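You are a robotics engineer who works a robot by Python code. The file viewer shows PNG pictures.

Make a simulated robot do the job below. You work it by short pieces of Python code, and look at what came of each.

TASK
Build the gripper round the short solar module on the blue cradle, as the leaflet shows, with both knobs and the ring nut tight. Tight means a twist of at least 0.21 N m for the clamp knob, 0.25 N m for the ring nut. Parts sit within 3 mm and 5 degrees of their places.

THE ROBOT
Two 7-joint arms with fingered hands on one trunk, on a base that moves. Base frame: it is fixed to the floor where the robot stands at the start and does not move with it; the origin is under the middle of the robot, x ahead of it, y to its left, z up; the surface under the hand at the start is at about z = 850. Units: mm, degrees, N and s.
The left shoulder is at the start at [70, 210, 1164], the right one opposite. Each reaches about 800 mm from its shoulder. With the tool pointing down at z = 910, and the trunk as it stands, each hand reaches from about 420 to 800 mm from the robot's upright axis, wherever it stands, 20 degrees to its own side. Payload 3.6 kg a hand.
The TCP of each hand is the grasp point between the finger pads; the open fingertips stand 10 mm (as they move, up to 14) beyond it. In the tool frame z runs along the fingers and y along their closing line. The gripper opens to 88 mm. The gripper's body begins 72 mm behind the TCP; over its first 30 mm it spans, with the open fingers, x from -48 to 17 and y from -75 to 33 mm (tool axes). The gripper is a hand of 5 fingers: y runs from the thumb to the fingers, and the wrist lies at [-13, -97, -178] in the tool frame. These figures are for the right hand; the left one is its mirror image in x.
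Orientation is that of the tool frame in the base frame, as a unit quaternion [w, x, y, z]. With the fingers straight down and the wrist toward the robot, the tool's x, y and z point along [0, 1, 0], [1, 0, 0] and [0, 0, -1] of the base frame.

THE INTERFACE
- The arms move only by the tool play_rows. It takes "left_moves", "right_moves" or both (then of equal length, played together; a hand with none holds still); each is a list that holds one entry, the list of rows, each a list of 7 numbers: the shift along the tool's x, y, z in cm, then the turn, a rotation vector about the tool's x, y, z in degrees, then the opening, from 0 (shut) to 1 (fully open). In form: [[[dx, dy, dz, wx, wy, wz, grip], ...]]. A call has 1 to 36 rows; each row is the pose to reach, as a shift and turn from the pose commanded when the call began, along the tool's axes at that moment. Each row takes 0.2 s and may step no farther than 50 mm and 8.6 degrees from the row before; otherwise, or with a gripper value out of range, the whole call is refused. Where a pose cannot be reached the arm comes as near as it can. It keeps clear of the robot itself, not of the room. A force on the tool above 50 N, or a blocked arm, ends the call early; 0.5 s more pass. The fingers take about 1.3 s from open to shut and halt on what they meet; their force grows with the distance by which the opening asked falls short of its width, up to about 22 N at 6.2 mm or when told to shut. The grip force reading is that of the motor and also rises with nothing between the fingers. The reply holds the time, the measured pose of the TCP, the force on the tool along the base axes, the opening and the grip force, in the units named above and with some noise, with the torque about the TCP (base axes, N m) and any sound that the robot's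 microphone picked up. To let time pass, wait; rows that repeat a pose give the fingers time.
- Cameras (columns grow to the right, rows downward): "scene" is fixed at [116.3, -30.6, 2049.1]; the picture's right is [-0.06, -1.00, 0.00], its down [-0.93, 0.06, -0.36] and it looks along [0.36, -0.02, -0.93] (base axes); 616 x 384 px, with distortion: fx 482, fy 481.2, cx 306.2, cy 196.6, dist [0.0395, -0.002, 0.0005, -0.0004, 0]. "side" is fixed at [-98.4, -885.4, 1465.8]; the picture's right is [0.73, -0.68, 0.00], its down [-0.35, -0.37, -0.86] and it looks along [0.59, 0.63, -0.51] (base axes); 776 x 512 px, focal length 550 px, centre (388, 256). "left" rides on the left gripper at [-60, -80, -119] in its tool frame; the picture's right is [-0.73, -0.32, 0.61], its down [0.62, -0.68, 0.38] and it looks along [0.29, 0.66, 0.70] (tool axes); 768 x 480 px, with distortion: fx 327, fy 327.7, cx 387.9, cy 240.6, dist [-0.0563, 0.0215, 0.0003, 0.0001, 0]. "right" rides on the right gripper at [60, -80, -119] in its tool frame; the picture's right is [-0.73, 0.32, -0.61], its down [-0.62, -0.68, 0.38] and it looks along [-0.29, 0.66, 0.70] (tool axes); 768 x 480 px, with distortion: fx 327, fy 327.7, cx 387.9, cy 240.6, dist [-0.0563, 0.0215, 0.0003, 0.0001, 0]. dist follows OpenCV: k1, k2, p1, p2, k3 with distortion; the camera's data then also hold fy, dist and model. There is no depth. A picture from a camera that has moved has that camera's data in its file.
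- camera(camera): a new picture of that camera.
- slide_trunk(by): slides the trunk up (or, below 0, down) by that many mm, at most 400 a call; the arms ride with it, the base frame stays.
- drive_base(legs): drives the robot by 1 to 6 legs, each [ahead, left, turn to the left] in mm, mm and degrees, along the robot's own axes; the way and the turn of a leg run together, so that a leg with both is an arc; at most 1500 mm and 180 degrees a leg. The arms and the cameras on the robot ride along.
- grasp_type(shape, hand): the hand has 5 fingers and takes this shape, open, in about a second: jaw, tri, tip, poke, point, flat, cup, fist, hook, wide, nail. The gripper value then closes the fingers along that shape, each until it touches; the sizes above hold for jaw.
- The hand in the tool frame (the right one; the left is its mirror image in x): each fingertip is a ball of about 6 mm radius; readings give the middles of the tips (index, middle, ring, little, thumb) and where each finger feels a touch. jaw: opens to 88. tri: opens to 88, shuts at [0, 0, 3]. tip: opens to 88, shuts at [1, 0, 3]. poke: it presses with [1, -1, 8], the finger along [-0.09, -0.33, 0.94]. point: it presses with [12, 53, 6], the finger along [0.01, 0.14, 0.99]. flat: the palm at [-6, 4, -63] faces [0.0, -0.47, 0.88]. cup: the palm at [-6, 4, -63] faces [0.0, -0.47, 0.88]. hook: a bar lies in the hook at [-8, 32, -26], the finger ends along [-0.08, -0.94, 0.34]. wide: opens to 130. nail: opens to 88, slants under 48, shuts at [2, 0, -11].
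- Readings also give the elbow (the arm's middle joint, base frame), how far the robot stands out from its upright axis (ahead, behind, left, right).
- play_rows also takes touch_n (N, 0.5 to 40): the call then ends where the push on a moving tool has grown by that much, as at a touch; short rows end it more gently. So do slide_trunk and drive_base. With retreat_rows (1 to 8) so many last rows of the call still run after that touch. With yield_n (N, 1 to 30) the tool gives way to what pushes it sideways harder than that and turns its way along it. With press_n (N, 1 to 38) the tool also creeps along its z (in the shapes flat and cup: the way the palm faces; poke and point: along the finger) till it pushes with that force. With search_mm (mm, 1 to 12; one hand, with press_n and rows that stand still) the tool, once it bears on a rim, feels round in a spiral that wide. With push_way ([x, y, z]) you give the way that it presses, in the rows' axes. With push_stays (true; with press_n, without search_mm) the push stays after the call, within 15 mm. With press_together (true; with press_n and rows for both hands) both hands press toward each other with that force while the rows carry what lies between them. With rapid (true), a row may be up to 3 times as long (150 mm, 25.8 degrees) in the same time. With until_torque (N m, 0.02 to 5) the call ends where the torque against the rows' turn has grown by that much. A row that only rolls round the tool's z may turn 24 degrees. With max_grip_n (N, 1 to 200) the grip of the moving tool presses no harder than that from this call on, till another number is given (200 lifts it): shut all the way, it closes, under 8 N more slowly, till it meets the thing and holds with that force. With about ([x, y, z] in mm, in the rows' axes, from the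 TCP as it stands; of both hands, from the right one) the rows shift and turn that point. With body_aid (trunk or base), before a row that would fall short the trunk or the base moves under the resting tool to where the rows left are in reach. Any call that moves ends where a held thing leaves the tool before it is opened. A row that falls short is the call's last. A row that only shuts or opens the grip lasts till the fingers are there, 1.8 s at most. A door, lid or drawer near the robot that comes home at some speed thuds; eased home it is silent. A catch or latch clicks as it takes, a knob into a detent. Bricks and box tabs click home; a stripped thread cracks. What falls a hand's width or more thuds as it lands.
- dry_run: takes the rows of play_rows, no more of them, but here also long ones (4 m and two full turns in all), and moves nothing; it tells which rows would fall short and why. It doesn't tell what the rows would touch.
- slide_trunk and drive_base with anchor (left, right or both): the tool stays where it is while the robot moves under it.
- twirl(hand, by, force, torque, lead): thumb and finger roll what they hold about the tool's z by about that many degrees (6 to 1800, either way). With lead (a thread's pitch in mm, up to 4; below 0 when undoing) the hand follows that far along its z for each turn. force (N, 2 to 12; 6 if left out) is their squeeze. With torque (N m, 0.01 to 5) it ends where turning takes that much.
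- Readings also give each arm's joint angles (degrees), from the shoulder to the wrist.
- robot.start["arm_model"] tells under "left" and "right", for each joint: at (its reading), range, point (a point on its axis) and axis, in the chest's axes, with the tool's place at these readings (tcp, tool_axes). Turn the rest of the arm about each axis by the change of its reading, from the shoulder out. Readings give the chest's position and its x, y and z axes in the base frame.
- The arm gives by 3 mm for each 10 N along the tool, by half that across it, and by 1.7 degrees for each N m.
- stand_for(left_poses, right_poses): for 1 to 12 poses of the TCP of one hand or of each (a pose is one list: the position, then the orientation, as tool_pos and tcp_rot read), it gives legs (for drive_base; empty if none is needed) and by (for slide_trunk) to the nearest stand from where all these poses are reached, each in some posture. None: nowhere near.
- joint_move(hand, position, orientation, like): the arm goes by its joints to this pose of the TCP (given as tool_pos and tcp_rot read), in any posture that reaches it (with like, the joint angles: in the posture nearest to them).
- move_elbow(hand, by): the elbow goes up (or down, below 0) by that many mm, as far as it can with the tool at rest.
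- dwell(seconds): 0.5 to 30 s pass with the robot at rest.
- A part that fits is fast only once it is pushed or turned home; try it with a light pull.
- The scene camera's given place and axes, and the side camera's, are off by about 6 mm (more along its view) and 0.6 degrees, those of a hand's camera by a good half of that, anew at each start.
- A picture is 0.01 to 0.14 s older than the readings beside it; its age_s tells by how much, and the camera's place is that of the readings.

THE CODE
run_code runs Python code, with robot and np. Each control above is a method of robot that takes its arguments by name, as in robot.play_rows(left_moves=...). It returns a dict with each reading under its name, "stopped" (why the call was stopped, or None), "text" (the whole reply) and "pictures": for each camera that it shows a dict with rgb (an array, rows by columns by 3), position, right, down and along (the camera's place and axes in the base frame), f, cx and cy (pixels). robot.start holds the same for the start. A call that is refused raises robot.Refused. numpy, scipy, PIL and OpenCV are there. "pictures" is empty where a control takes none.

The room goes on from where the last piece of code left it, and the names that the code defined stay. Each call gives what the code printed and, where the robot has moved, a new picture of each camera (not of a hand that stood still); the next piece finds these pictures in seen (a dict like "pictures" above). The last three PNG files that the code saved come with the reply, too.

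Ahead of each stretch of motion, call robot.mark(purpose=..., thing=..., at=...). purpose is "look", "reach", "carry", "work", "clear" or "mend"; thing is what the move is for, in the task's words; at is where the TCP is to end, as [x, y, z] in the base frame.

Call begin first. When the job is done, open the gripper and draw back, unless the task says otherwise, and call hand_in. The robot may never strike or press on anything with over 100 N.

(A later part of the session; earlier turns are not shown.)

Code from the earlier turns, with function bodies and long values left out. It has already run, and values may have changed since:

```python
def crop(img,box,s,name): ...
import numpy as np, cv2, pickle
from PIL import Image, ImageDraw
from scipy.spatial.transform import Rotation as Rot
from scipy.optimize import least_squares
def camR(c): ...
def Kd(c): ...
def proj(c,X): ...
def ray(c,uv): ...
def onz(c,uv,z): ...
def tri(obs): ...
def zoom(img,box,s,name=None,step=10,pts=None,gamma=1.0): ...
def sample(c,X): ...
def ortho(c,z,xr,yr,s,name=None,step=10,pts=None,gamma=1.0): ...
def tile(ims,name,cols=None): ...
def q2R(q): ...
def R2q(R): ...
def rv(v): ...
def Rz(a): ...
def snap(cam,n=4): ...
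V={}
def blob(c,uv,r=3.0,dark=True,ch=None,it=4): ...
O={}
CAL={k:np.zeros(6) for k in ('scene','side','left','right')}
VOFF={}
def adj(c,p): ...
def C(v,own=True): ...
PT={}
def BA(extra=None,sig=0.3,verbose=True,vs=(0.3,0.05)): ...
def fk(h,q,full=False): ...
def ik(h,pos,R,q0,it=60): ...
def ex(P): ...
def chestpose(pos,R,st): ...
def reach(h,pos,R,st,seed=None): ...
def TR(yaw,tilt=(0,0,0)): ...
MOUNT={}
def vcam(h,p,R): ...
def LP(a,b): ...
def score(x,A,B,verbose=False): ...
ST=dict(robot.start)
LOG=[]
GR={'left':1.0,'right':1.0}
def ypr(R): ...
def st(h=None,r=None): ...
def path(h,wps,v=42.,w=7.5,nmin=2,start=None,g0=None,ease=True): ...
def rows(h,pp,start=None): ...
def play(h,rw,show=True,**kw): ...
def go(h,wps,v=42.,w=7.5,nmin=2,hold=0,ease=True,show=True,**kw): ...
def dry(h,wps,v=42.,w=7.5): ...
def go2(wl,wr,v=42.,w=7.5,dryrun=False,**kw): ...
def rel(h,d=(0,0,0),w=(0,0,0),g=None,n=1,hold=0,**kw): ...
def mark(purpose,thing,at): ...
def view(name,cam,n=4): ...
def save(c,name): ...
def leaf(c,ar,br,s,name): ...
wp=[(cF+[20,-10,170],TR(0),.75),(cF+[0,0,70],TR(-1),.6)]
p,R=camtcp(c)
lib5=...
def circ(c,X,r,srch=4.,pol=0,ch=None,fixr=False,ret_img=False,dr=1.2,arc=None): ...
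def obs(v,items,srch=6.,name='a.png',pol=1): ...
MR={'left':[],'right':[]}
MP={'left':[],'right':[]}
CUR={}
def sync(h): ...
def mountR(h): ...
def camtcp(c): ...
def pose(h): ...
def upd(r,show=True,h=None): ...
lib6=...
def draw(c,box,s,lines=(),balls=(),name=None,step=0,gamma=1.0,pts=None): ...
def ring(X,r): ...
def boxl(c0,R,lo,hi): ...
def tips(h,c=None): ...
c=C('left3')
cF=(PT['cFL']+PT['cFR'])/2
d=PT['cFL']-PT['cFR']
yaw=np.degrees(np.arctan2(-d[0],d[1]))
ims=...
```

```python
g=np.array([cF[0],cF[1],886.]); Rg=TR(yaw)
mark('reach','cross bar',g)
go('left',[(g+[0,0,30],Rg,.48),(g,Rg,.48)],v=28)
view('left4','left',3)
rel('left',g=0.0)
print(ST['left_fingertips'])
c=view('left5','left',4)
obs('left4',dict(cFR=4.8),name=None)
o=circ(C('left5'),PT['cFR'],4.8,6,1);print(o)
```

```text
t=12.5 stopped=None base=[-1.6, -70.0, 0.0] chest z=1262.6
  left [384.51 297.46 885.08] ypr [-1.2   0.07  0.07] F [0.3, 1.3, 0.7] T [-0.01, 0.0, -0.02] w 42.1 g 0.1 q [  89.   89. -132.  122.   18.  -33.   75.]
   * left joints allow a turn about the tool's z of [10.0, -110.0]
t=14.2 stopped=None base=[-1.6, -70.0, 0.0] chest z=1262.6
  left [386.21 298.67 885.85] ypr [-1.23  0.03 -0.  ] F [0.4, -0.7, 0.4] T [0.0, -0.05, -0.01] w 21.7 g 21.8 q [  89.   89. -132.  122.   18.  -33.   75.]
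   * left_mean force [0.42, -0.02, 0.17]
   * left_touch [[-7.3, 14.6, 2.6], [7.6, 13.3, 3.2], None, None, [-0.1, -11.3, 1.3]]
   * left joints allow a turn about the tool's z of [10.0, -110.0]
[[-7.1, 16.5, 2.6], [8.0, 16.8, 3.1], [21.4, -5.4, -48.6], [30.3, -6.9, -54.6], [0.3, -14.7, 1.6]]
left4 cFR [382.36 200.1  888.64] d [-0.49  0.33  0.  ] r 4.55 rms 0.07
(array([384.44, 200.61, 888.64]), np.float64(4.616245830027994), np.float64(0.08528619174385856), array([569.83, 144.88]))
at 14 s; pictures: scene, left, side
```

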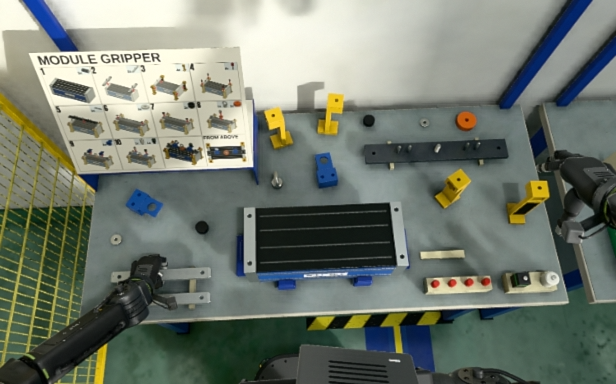

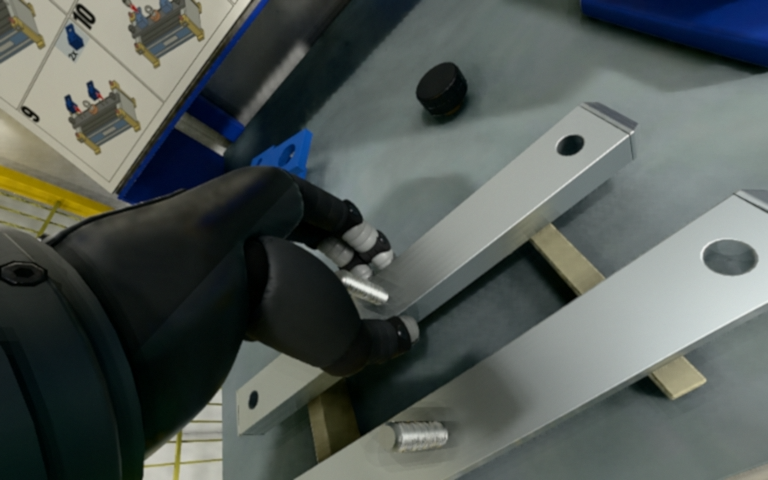

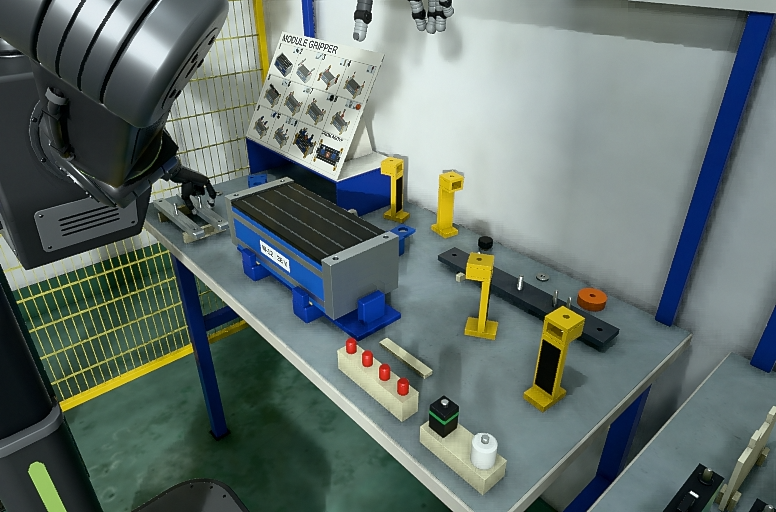

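```python
for v in('left4','left5'):
    print(v,circ(C(v),PT['cNR'],4.8,6,1),circ(C(v),PT['cFR'],4.8,6,1)[3],circ(C(v),PT['cFL'],4.8,6,1)[3],V[v]['_ps'])
print([l['left_tool_pos'] for l in LOG[-3:]])
print([l['right_tool_pos'] for l in LOG])
print(np.array(MP['left']))
c=robot.camera(camera='right')['pictures']['right'];print(c['position'])
print([l['left_joint angles'] for l in LOG[-2:]],[l['left_elbow'] for l in LOG[-2:]])
```

```text
left4 (array([323.05, 200.91, 888.93]), np.float64(4.881838970002193), np.float64(0.0396222582716154), array([726.6 , 258.38])) [568.65 145.44] [254.06 397.7 ] [array([ 303.4,  239. , 1004.1]), array([ 303.4,  239. , 1004.1]), array([ 303.4,  239. , 1004.1])]
left5 (array([324.88, 201.3 , 888.93]), np.float64(4.967537784505837), np.float64(0.04220818246337445), array([728.56, 256.84])) [569.83 144.88] [252.81 399.4 ] [array([ 305. ,  240.4, 1004.9]), array([ 305. ,  240.4, 1004.9]), array([ 305. ,  240.4, 1004.9]), array([ 305. ,  240.4, 1004.9])]
[[390.6, 302.5, 960.3], [385.3, 297.9, 886.4], [383.0, 296.8, 886.5]]
[[354.4, -339.8, 1269.1], [354.7, -339.7, 1369.7], [354.5, -408.4, 1369.2], [354.2, -410.4, 1370.1], [353.7, -409.7, 1370.0], [353.8, -409.8, 1370.0], [354.1, -409.7, 1369.9]]
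[[ -59.37  -78.47 -119.91]
 [ -61.58  -79.68 -118.51]
 [ -60.67  -79.68 -117.95]
 [ -60.92  -81.32 -117.9 ]
 [ -60.92  -81.32 -117.9 ]
 [ -60.67  -80.55 -117.73]
 [ -58.1   -76.7  -118.43]]
[ 274.5 -349.7 1490.2]
[[89.0, 88.9, -131.9, 122.1, 18.2, -33.4, 74.6], [88.9, 88.8, -132.0, 122.0, 18.0, -33.4, 74.7]] [[98.4, 447.0, 1241.0], [98.4, 447.0, 1241.0]]
at 14 s; pictures: none, as the robot has not moved
```

```python
lib7=r'''
def pose(h):
    if h not in CUR: sync(h)
    p,R=camtcp(CUR[h]); p2=np.array(ST[h+'_tool_pos'],float); R2=q2R(ST[h+'_tcp_rot'])
    return (p+p2)/2,Rot.from_matrix([R,R2]).mean().as_matrix()
def setcam(c,p,R):
    h=c['cam']; c['tp'],c['tR']=p,R
    c['position']=p+R@np.array([-60 if h=='left' else 60,-80,-119.]); c['right'],c['down'],c['along']=mountR(h)@R.T
def view(name,cam,n=4):
    c=snap(cam,n)
    if cam in('left','right'):
        setcam(c,*pose(cam)); c['vs']=(.7,.08); c['ft']=np.array(ST[cam+'_fingertips'])
    V[name]=c; O.setdefault(name,{}); return c
def tcp(v):
    "tool pose of a view after its own correction"
    c=C(v); c0=C(v,False); M=camR(c).T@camR(c0)
    return c['position']+M@(V[v]['tp']-c0['position']),M@V[v]['tR']
def toolcam(h):
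    "hand camera in the tool frame"
    c=dict(V[h+'0']); setcam(c,np.zeros(3),np.eye(3)); return adj(c,CAL[h])
def locate(v,keys=None,sig=.2):
    "refine the view's own offset from known points"
    ks=[k for k in (keys or O[v]) if k in PT]; s=V[v].get('vs',(.7,.08)); S=np.array([s[0]]*3+[s[1]]*3)
    f=lambda p:np.r_[(proj(adj(V[v],CAL[V[v]['cam']]+p),[PT[k] for k in ks])-[O[v][k] for k in ks]).ravel()/sig,p/S]
    o=least_squares(f,np.zeros(6)); VOFF[v]=o.x; print(v,'off',o.x,'res',o.fun[:-6]*sig)
'''
open('lib.py','a').write(lib7); exec(lib7)
for v in V:
    if V[v]['cam'] in('left','right'): V[v]['vs']=(.9,.1)
obs('left4',dict(cFR=4.7,cNR=4.9,cFL=4.7),name=None)
BA(ex,verbose=2)
for k in('cFL','cFR','cNR','cNL','mLF','mLN','mRF','mRN'): print(k,PT[k])
def plate(s):
    a,b=PT['m'+s+'N'],PT['m'+s+'F']; L=(PT['mLN']+PT['mLF']-PT['mRN']-PT['mRF'])
    return (a+b)/2,np.degrees(np.arctan2(-L[0],L[1])),np.degrees(np.arctan2((b-a)[1],(b-a)[0]))
mR,myaw,_=plate('R'); print(plate('R'),plate('L'))
p0,Rc=pose('left'); tgt=mR+[0,0,9+42]
wp=[(p0+[0,0,45],None),(p0+[15,-25,150],TR(-25)),([425,90,1085],TR(-70)),(tgt+[0,40,22],TR(myaw-90)),(tgt,TR(myaw-90))]
dry('left',wp,v=38,w=7)
```

```text
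left4 cFR [382.36 200.1  888.64] d [-0.49  0.33  0.  ] r 4.55 rms 0.07
left4 cNR [323.05 200.91 888.93] d [0.24 0.33 0.  ] r 4.88 rms 0.04
left4 cFL [385.67 394.09 888.78] d [-0.4  -1.84  0.  ] r 4.49 rms 0.23
scene [ 0.09  0.99 10.14 -0.22  0.13 -0.05] +- [2.43 2.56 2.37 0.14 0.12 0.11]
side [ 2.46 -0.62  0.6  -0.03 -0.22 -0.2 ] +- [2.34 2.01 3.21 0.09 0.11 0.11]
left [ 1.57  2.2   1.65 -0.14  0.51 -0.01] +- [1.41 1.53 1.68 0.13 0.15 0.12]
right [ 1.83 -0.66 -0.82 -0.08  0.27 -0.34] +- [1.63 1.6  1.67 0.14 0.13 0.11]
scene0 rms 0.16  {}
side0 rms 0.19  {}
left0 rms 0.05 [ 0.77  0.94 -0.42 -0.06  0.1   0.05] {}
right0 rms 0.06 [ 0.28  0.34  0.31 -0.03  0.01 -0.03] {}
left2 rms 0.03 [ 0.03 -0.38  0.06  0.03 -0.   -0.03] {}
right2 rms 0.08 [ 0.02 -0.45 -0.38  0.02  0.03 -0.02] {}
left3 rms 0.02 [-0.   -0.07  0.75  0.01 -0.   -0.  ] {}
left4 rms 0.02 [-0.54 -0.12 -0.24 -0.   -0.02 -0.02] {}
cFL [386.85 397.22 888.67]
cFR [383.43 200.7  888.55]
cNR [323.34 201.59 888.79]
cNL [326.83 398.07 888.12]
mLF [ 480.96   74.04 1000.26]
mLN [ 371.17   75.52 1000.03]
mRF [ 475.05 -261.27 1000.09]
mRN [ 365.09 -259.65 1000.04]
(array([ 420.07, -260.46, 1000.06]), np.float64(-1.0244508812035684), np.float64(-0.8442186870478796)) (array([ 426.07,   74.78, 1000.14]), np.float64(-1.0244508812035684), np.float64(-0.7748946320234681))
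22 rows: every row is in reach
left fingertips at the last pose, as now bent (base frame): [[413.0, -278.0, 1047.0], [428.0, -278.0, 1047.0], [441.0, -255.0, 1099.0], [450.0, -254.0, 1104.0], [420.0, -246.0, 1048.0]]
at 14 s; pictures: scene, side
```

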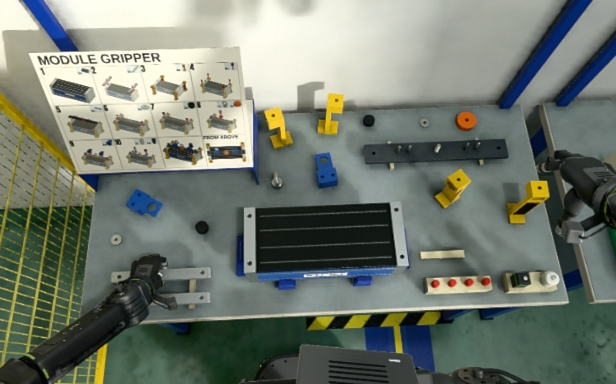

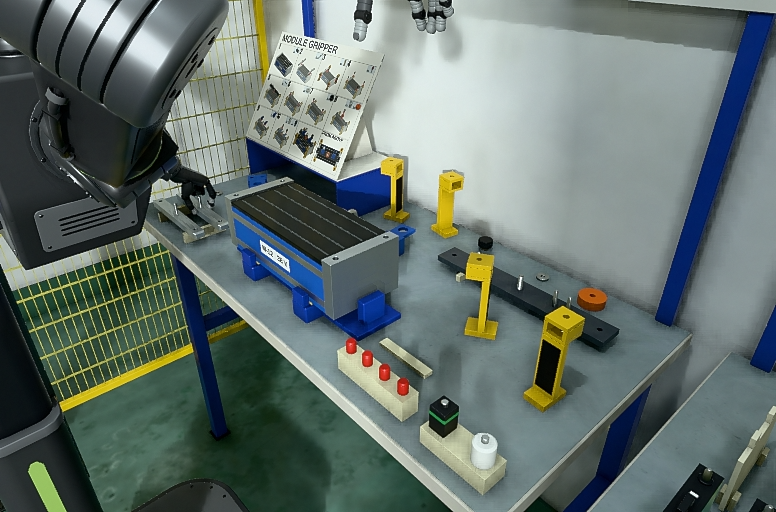

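```python
mark('carry','cross bar',mR+[0,0,9])
go('left',wp,v=38,w=7)
c=view('left6','left',4); view('side3','side',4); view('scene3','scene',4)
zoom(V['side3'],(290,150,450,290),8,'a.png',step=20)
```

```text
t=19.9 stopped=None base=[-1.6, -70.0, 0.0] chest z=1263.3
  left [ 420.85 -261.31 1048.88] ypr [-90.86  -0.06  -0.12] F [0.0, -0.1, -2.2] T [-0.03, 0.0, 0.0] w 19.6 g 22.0 q [ 91.   2. -98.  88.  96. -46.  -8.]
   * left_touch [[-6.0, 14.2, 2.6], [6.9, 13.1, 3.5], None, None, [0.1, -11.7, 2.3]]
   * left joints allow a turn about the tool's z of [60.0, -100.0]
at 20 s; pictures: scene, left, side, a.png
```

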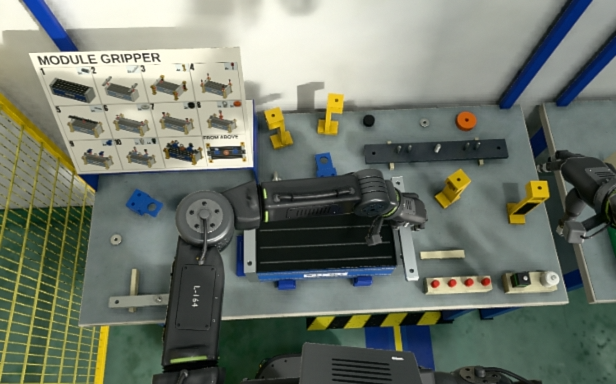

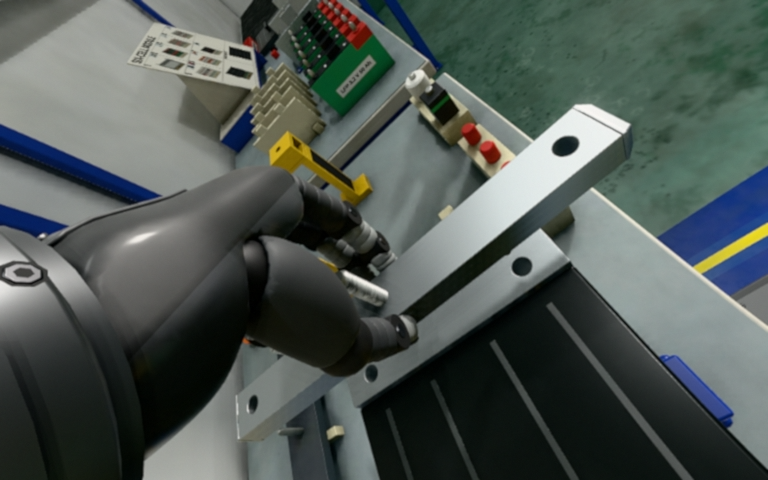

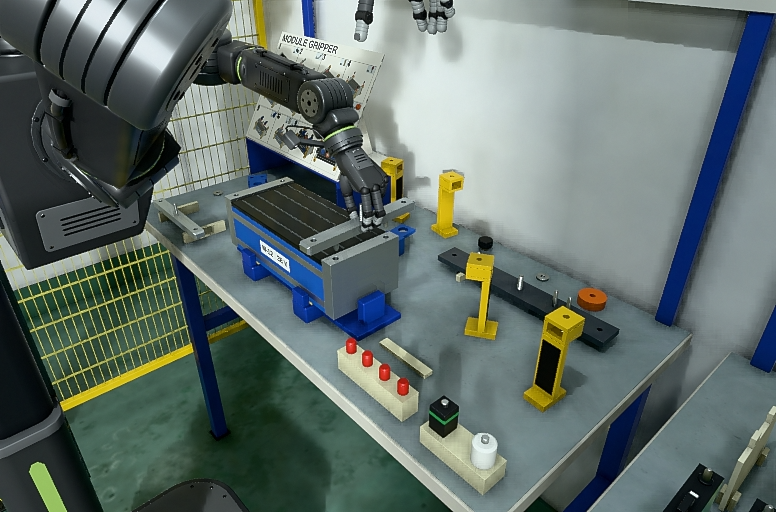

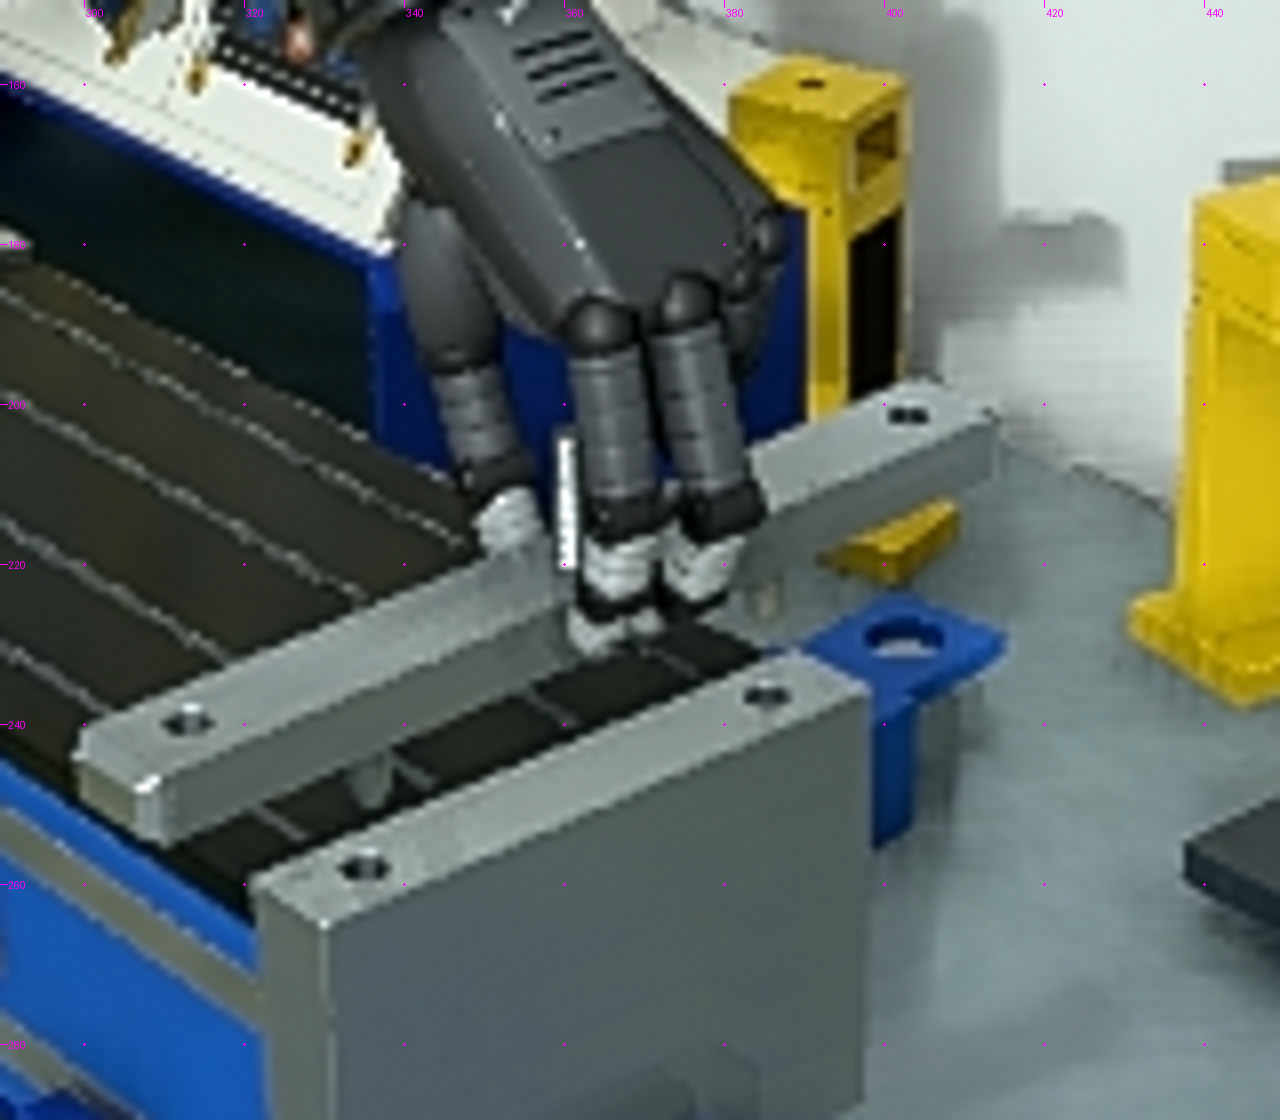

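```python
obs('left6',dict(mRF=4.8,mRN=4.9),name=None)
def both(k,v_uv,r):
    "first guess from clicks, then circle fits"
    X,res=tri([(C(v),np.array(uv,float)) for v,uv in v_uv.items()]); ims=[]
    for v in v_uv:
        vv={'side':'side0','scene':'scene0'}.get(V[v]['cam'],v)
        X0=onz(C(v),np.array(v_uv[v],float),X[2])
        if vv!=v: O[vv][k]=blob(V[v],v_uv[v],3.)
        else:
            o=circ(C(v),X0,r,2,1); O[v][k]=o[3]
    PT.pop(k,None)
both('B1n',dict(left6=(565,146),side3=(313,239.5),scene3=(411,273.5)),4.7)
both('B1f',dict(left6=(252,404),side3=(403,201.3)),4.7)
BA(ex,verbose=2)
for k in('B1n','B1f','mRN','mRF'): print(k,PT[k])
d=PT['B1f']-PT['B1n']; b=(PT['B1n']+PT['B1f'])/2; print(b,np.linalg.norm(d),np.degrees(np.arctan2(d[1],d[0])),np.degrees(np.arcsin(d[2]/196)),plate('R'),tcp('left6')[0])
Rb=rv([0,0,np.degrees(np.arctan2(d[1],d[0]))])@rv([0,-np.degrees(np.arcsin(d[2]/196)),0])
L=boxl(b,Rb,(-113,-12,-14),(113,12,0))+[ring(b+Rb@[s*55,0,-30],3) for s in(-1,1)]+[ring(b+[0,0,30],3),ring(b,3)]
tile([draw(C('side3'),(290,185,430,270),7,L),draw(C('left6'),(330,90,650,360),3,L)],'a.png')
```

```text
left6 mRF [ 476.54 -259.55 1000.09] d [1.49 1.72 0.  ] r 4.89 rms 0.13
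left6 mRN [ 367.26 -257.85 1000.04] d [2.17 1.8  0.  ] r 5.18 rms 0.06
scene [ 0.08  0.3  10.92 -0.19  0.14 -0.04] +- [2.19 2.41 2.24 0.12 0.11 0.11]
side [ 4.56 -0.11  1.97  0.01 -0.25 -0.19] +- [1.92 1.89 2.76 0.09 0.1  0.11]
left [ 1.38  0.82  2.27 -0.13  0.51  0.01] +- [0.98 0.96 1.1  0.13 0.14 0.11]
right [ 2.26 -1.13  0.26 -0.08  0.29 -0.32] +- [1.38 1.23 1.34 0.13 0.12 0.11]
scene0 rms 0.16  {}
side0 rms 0.21  {'mLF': [np.float64(0.2), np.float64(0.9)]}
left0 rms 0.06 [ 0.83  1.04 -0.12 -0.07  0.11  0.04] {}
right0 rms 0.06 [ 0.3   0.28  0.36 -0.03  0.01 -0.03] {}
left2 rms 0.02 [ 0.1  -0.26 -0.03  0.02  0.01 -0.02] {}
right2 rms 0.08 [ 0.08 -0.47 -0.34  0.02  0.03 -0.02] {}
left3 rms 0.03 [-0.01 -0.03  0.89  0.01 -0.01 -0.01] {}
left4 rms 0.02 [-0.56 -0.06 -0.06 -0.   -0.02 -0.02] {}
left6 rms 0.04 [-0.09 -0.33 -0.28  0.01 -0.01  0.  ] {}
B1n [ 323.41 -264.15 1051.32]
B1f [ 519.43 -261.17 1053.45]
mRN [ 366.54 -259.94  999.52]
mRF [ 476.56 -261.66  999.61]
[ 421.42 -262.66 1052.39] 196.0563245280581 0.8725050521520588 0.6228365975553768 (array([ 421.55, -260.8 ,  999.56]), np.float64(-1.044936778298687), np.float64(-0.8943627687590333)) [ 420.62 -261.42 1049.29]
at 20 s; pictures: a.png
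```

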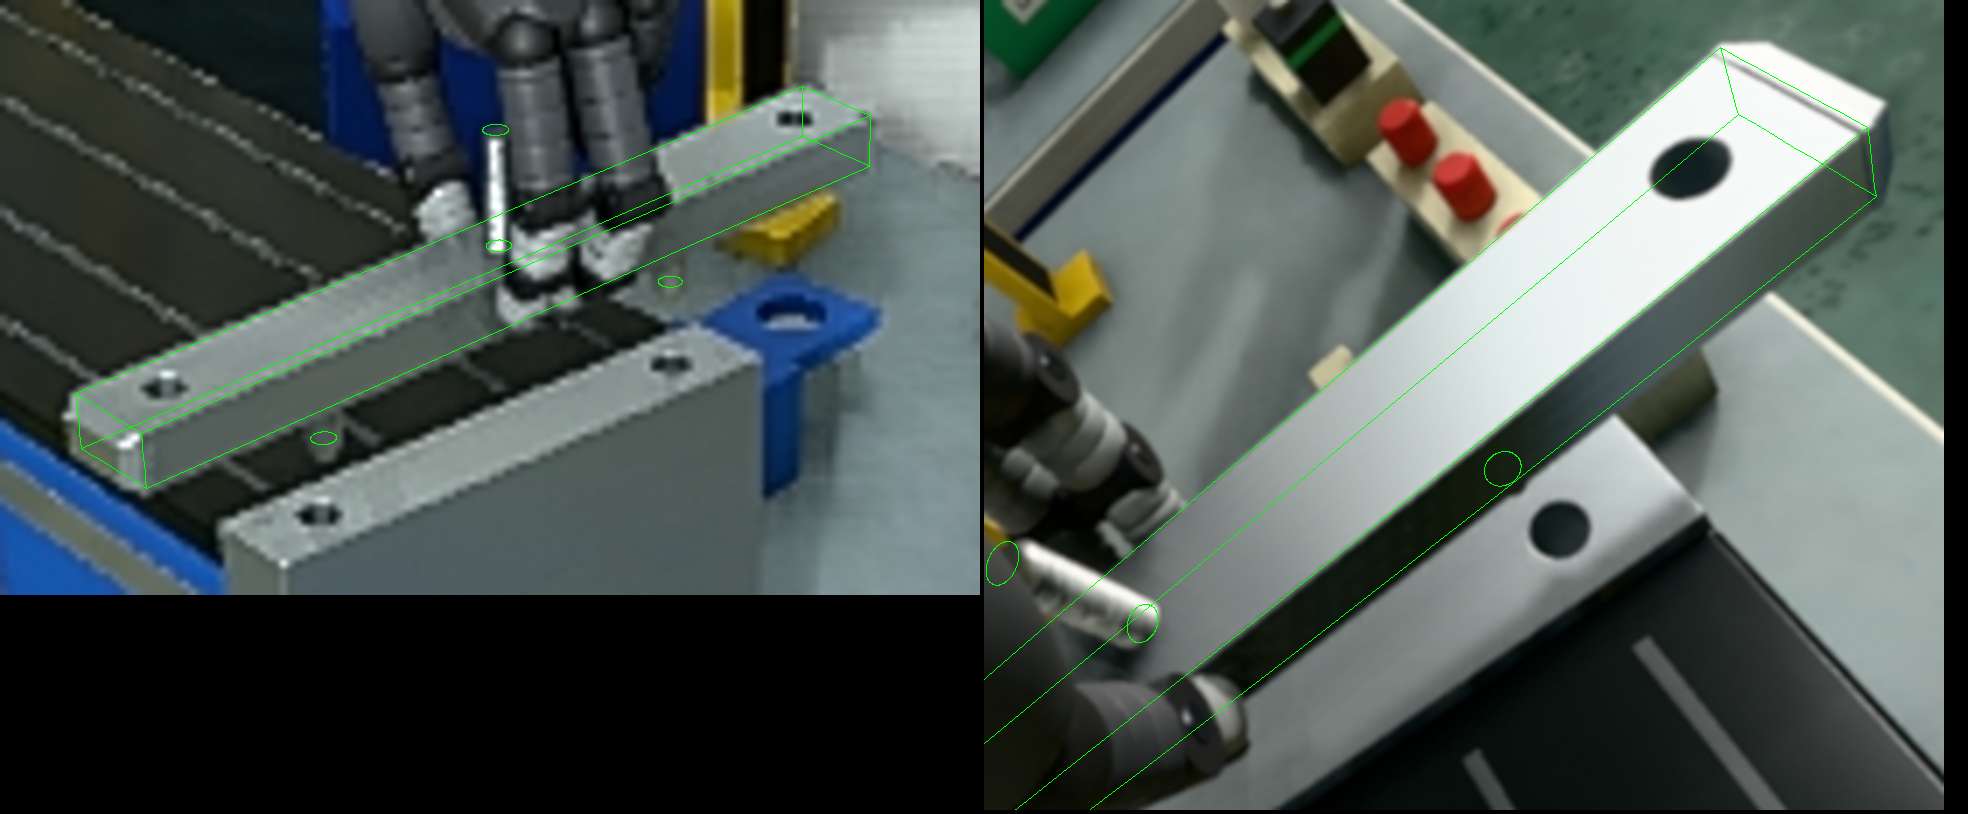

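```python
lib8=r'''
def relpath(h,steps,about=None,**kw):
    "steps: (shift, turn[, grip]) in base axes from the commanded pose; turn about a base point"
    p,R=pose(h); out=[]
    for s in steps:
        d=np.array(s[0],float); w=np.array(s[1],float); g=s[2] if len(s)>2 else GR[h]
        if about is not None: d=d+(rv(w)-np.eye(3))@(p-about)
        out.append([float(a) for a in np.r_[R.T@d/10,R.T@w,g]])
    return play(h,out,**kw)
'''
open('lib.py','a').write(lib8); exec(lib8)
mR=plate('R')[0]; dd=mR-b; w=[0,.6,-.95-.87]
relpath('left',[([dd[0],dd[1],-z],w) for z in(6,13,20,27,34,41)],about=b,touch_n=7)
c=view('left7','left',3)
```

```text
t=22.0 stopped=None base=[-1.6, -70.0, 0.0] chest z=1262.8
  left [ 421.03 -258.39 1012.21] ypr [-92.45  -0.11  -0.59] F [0.8, -2.3, 2.4] T [-0.04, 0.02, 0.04] w 19.5 g 22.0 q [ 86.   2. -99.  85.  95. -44. -13.]
   * left_touch [[-6.4, 14.2, 4.0], [7.9, 13.5, 2.7], None, None, [0.7, -11.1, 2.3]]
   * left joints allow a turn about the tool's z of [50.0, -100.0]
at 22 s; pictures: scene, left, side
```

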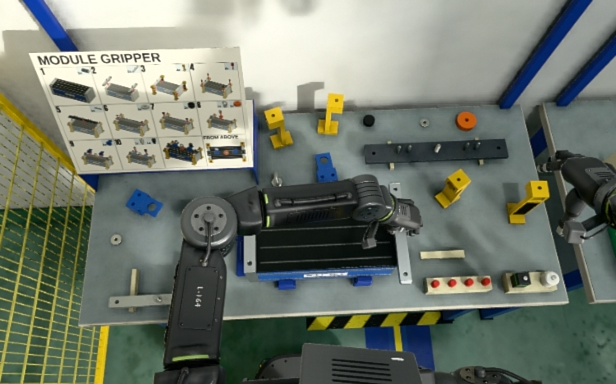

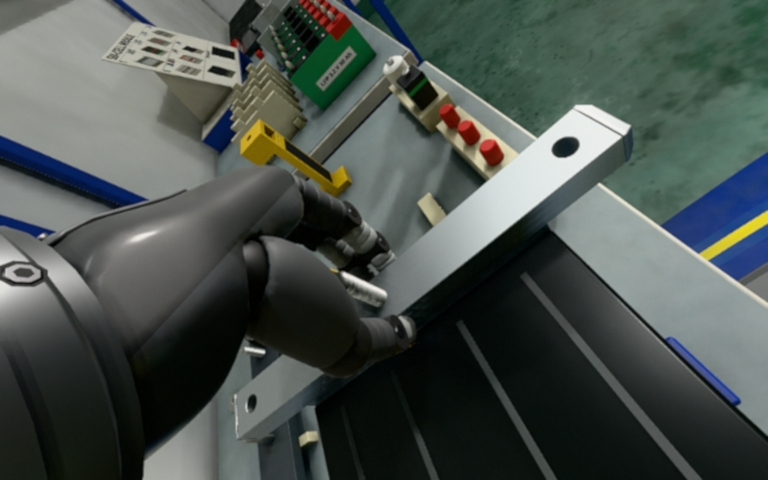

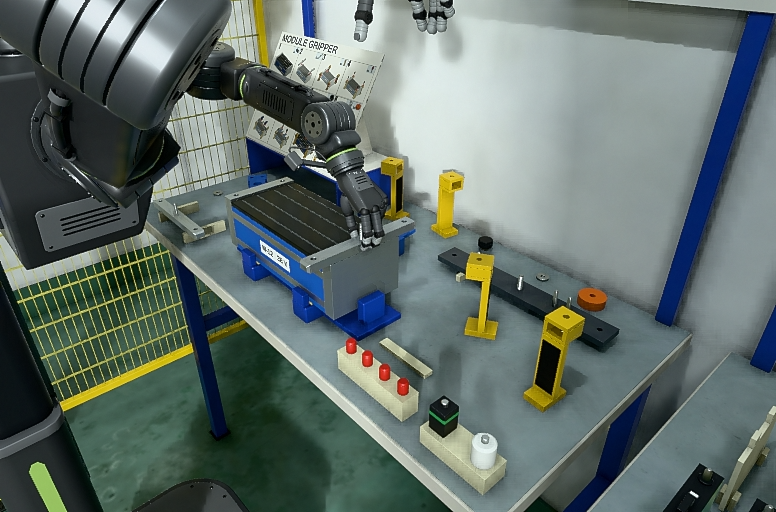

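```python
mark('work','cross bar',pose('left')[0]-[0,0,1])
rel('left',(0,0,-2.5),n=1,hold=1)
view('left7','left',3);view('side4','side',4);view('scene4','scene',4)
mR=plate('R')[0];myaw=-.97
L=boxl(mR+[0,0,14],Rz(myaw),(-113,-12,-14),(113,12,0))+[ring(mR+Rz(myaw)@[s*98,0,14],4.8) for s in(-1,1)]
tile([draw(C('side4'),(290,195,430,290),7,L),draw(C('left7'),(330,90,650,360),3,L)],'a.png')
```

```text
t=22.5 stopped=None base=[-1.6, -70.0, 0.0] chest z=1262.7
  left [ 421.59 -258.19 1011.21] ypr [-92.51  -0.21  -0.48] F [0.7, -0.1, 9.9] T [-0.03, -0.02, 0.0] w 19.9 g 22.1 q [ 86.   2. -99.  85.  95. -44. -13.]
   * left_touch [[-6.3, 13.7, 3.1], [8.0, 12.3, 2.4], None, None, [0.4, -12.1, 1.1]]
   * left joints allow a turn about the tool's z of [50.0, -100.0]
at 23 s; pictures: scene, side, a.png
```

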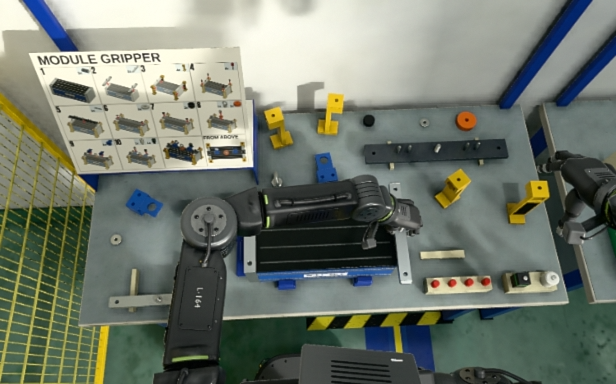

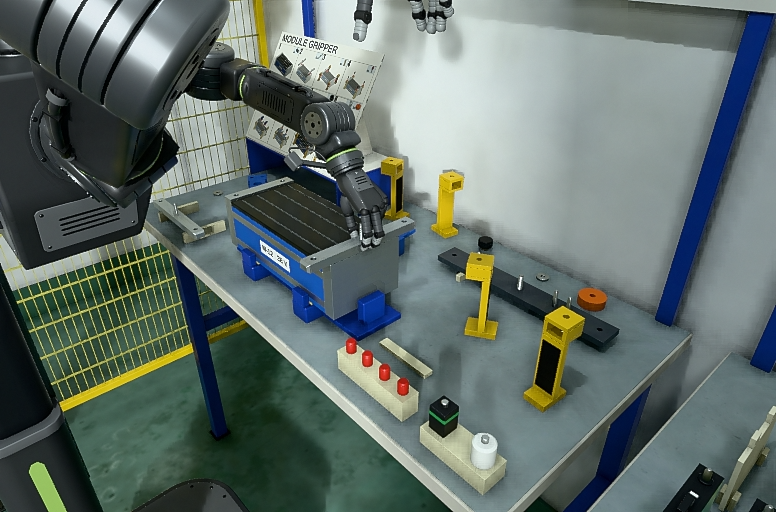

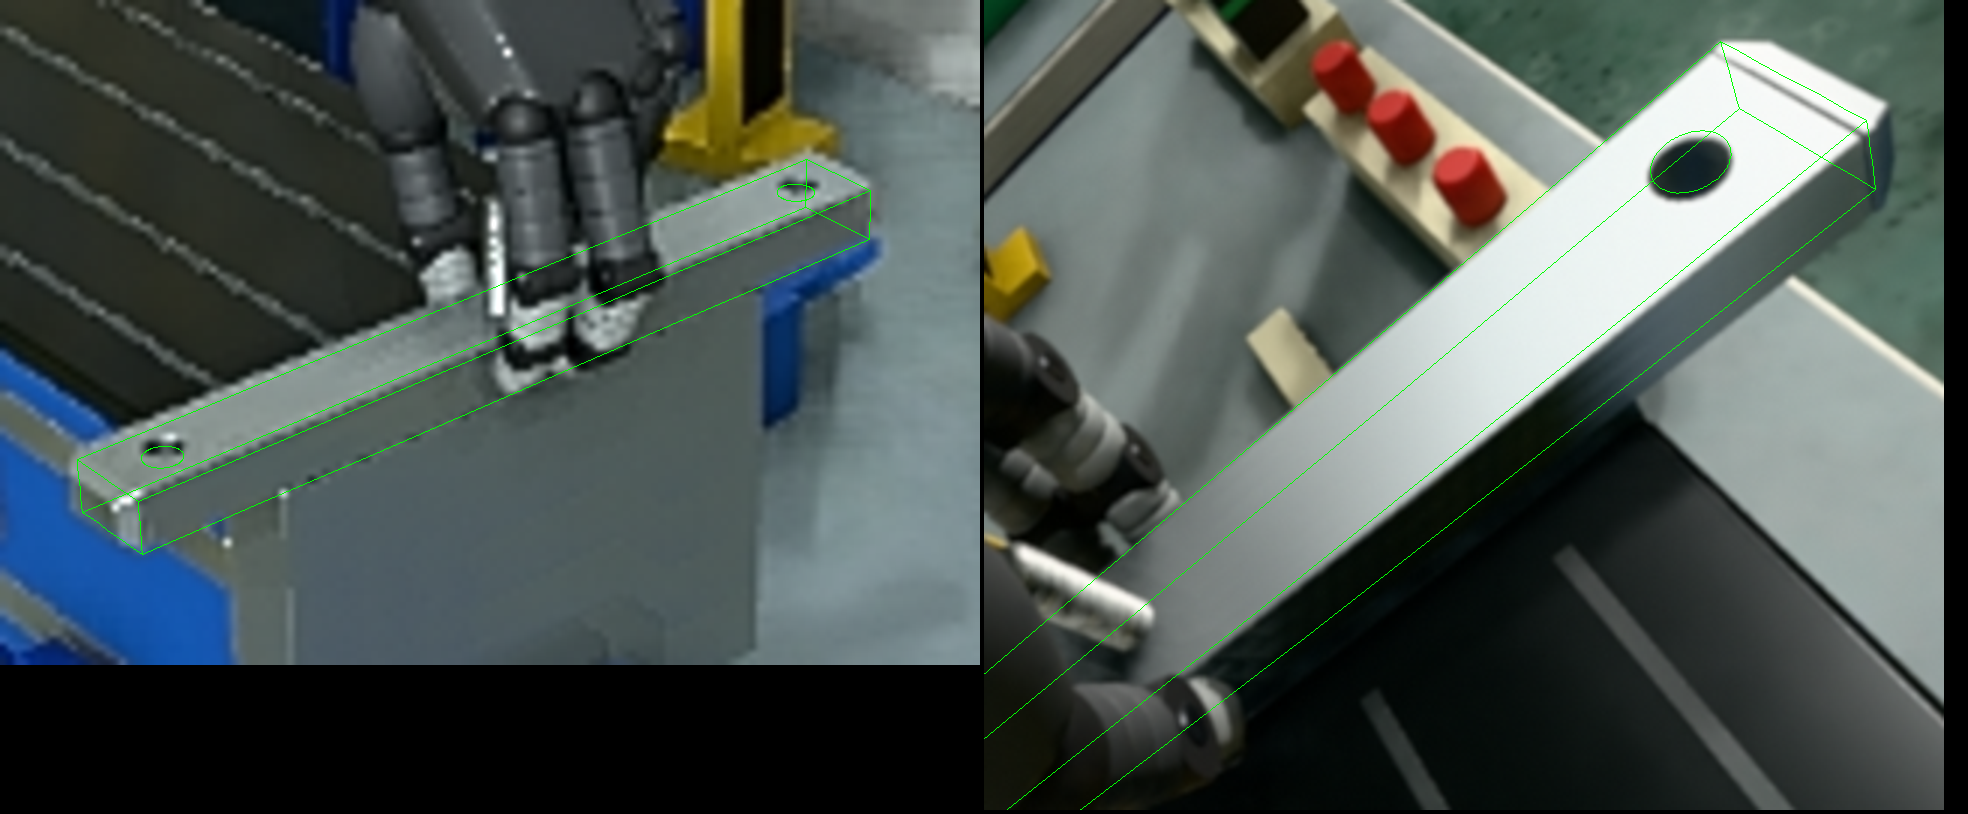

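```python
p0,Rc=pose('left')
mark('clear','cross bar',p0+[0,0,65])
relpath('left',[([0,0,1.5],[0,0,0],.2),([0,0,2.5],[0,0,0],.5)],show=False)
cN=(PT['cNL']+PT['cNR'])/2; d=PT['cNL']-PT['cNR']; yaw=np.degrees(np.arctan2(-d[0],d[1])); print(cN,yaw)
g=np.array([cN[0],cN[1],885.]);Rg=TR(yaw)
wp=[(p0+[0,0,55],None,.5),(p0+[0,70,85],TR(-85)),([385,130,1085],TR(-40)),(g+[5,-15,130],TR(-8)),(g+[0,0,50],Rg,.5)]
dry('left',wp+[(g,Rg)])
```

```text
[326.62 299.37 888.39] -1.04447905728135
21 rows: every row is in reach
left fingertips at the last pose, as now bent (base frame): [[353.0, 293.0, 882.0], [353.0, 307.0, 882.0], [322.0, 321.0, 939.0], [322.0, 331.0, 944.0], [301.0, 300.0, 883.0]]
at 24 s; pictures: scene, left, side
```

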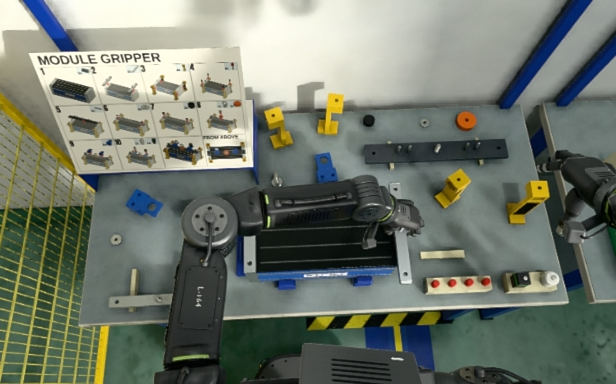

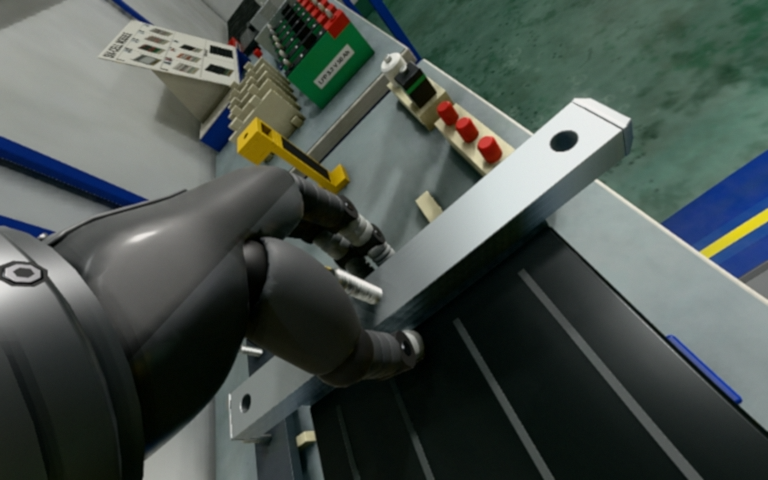

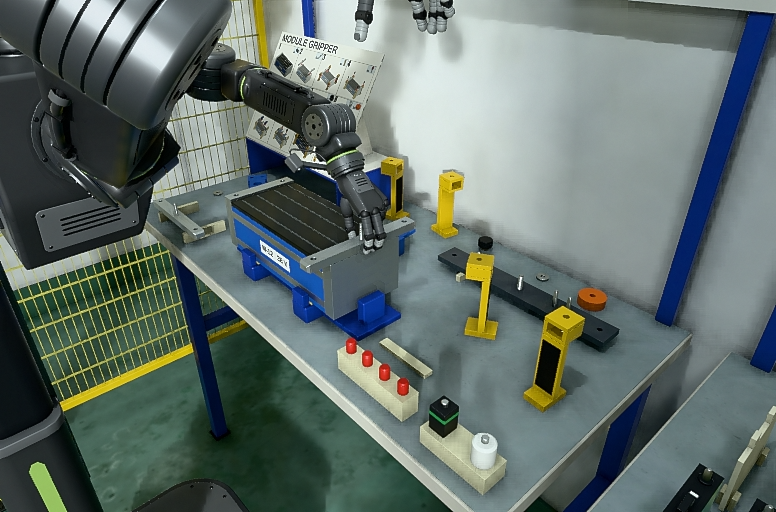

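```python
view('left7b','left',3)
mark('reach','cross bar',g)
go('left',wp)
view('left8','left',3)
obs('left8',dict(cNR=4.8,cNL=4.7),srch=4,name='a.png')
a=circ(C('left8'),PT['cNR'],4.8,4,1)[0]; b=circ(C('left8'),PT['cNL'],4.7,4,1)[0]
print(a,b,np.linalg.norm(a-b))
dd=(a-PT['cNR']); dd[2]=0
if np.linalg.norm(dd)<3:
    go('left',[(g+dd*.7,Rg,.48)],v=25)
    rel('left',g=0.0)
    view('left9','left',3)
```

```text
t=28.8 stopped=None base=[-1.6, -70.0, 0.0] chest z=1266.1
  left [327.44 299.81 935.39] ypr [-1.18  0.04  0.07] F [-0.4, -0.6, -1.1] T [0.01, -0.01, -0.01] w 44.5 g 0.1 q [  96.  109. -132.  136.   31.  -39.   51.]
   * left joints allow a turn about the tool's z of [20.0, -50.0]
left8 cNR [325.95 201.09 888.72] d [ 1.11 -0.01  0.  ] r 4.68 rms 0.06
left8 cNL [329.97 399.28 888.05] d [1.55 1.64 0.  ] r 4.61 rms 0.09
[325.95 201.09 888.72] [329.97 399.28 888.05] 198.23582383348065
t=30.1 stopped=None base=[-1.6, -70.0, 0.0] chest z=1262.3
  left [328.08 298.71 886.21] ypr [-1.16 -0.01 -0.  ] F [-0.2, 0.4, 0.4] T [0.01, -0.01, 0.02] w 43.2 g 0.1 q [  87.   99. -135.  129.   11.  -33.   73.]
   * left joints allow a turn about the tool's z of [20.0, -60.0]
t=31.8 stopped=None base=[-1.6, -70.0, 0.0] chest z=1262.3
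  left [328.13 298.85 885.9 ] ypr [-1.09  0.   -0.  ] F [-0.5, 0.6, -0.3] T [-0.01, -0.02, -0.02] w 20.8 g 22.2 q [  87.   99. -135.  129.   11.  -33.   74.]
   * left_mean force [0.4, -0.1, 0.03]
   * left_touch [[-8.1, 11.0, 3.0], [8.3, 10.6, 2.2], None, None, [0.0, -14.1, 2.1]]
   * left joints allow a turn about the tool's z of [20.0, -60.0]
at 32 s; pictures: scene, left, side, a.png
```

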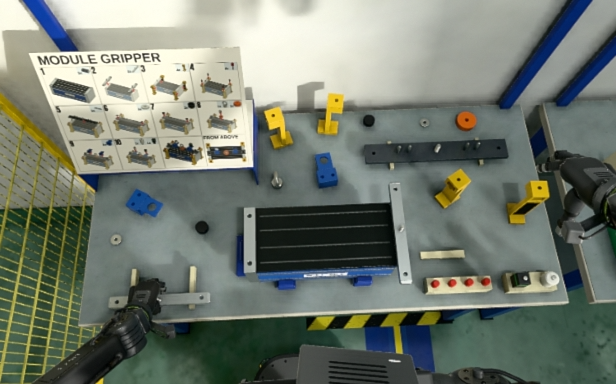

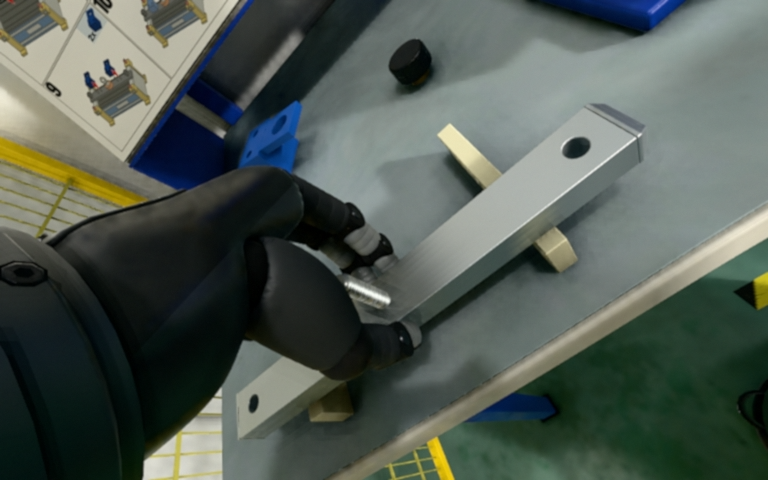

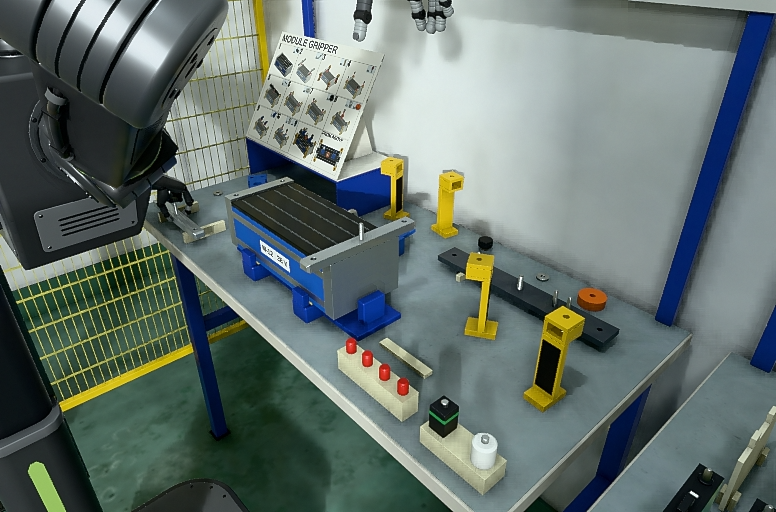

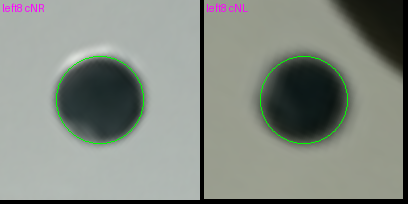

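```python
view('side5','side',5);view('scene5','scene',5)
mL=plate('L')[0]; p0,Rc=pose('left'); tgt=mL+[0,0,51]
wp=[(p0+[0,0,45],None),(p0+[40,-25,150],TR(-28)),(tgt+[-12,70,25],TR(-78)),(tgt,TR(myaw-90))]
dry('left',wp,v=38,w=7)
mark('carry','cross bar',mL+[0,0,11])
go('left',wp,v=38,w=7)
view('left10','left',4); view('side6','side',4); view('scene6','scene',4)
tile([zoom(V['side6'],(190,130,330,230),7,step=10),zoom(V['scene6'],(210,170,300,290),7,step=10)],'a.png')
```

```text
16 rows: every row is in reach
left fingertips at the last pose, as now bent (base frame): [[418.0, 61.0, 1047.0], [434.0, 61.0, 1048.0], [447.0, 81.0, 1099.0], [456.0, 80.0, 1104.0], [426.0, 93.0, 1048.0]]
t=35.8 stopped=None base=[-1.6, -70.0, 0.0] chest z=1260.1
  left [ 426.88   74.22 1050.22] ypr [-91.08  -0.     0.18] F [1.1, 0.5, -3.4] T [-0.03, 0.0, -0.01] w 17.4 g 22.0 q [ 81.  60. -85. 115. 109. -60. -43.]
   * left_touch [[-8.3, 10.4, 3.3], [9.8, 10.9, 2.8], None, None, [-0.1, -14.1, 1.5]]
   * left joints allow a turn about the tool's z of [90.0, -200.0]
at 36 s; pictures: scene, left, side, a.png
```

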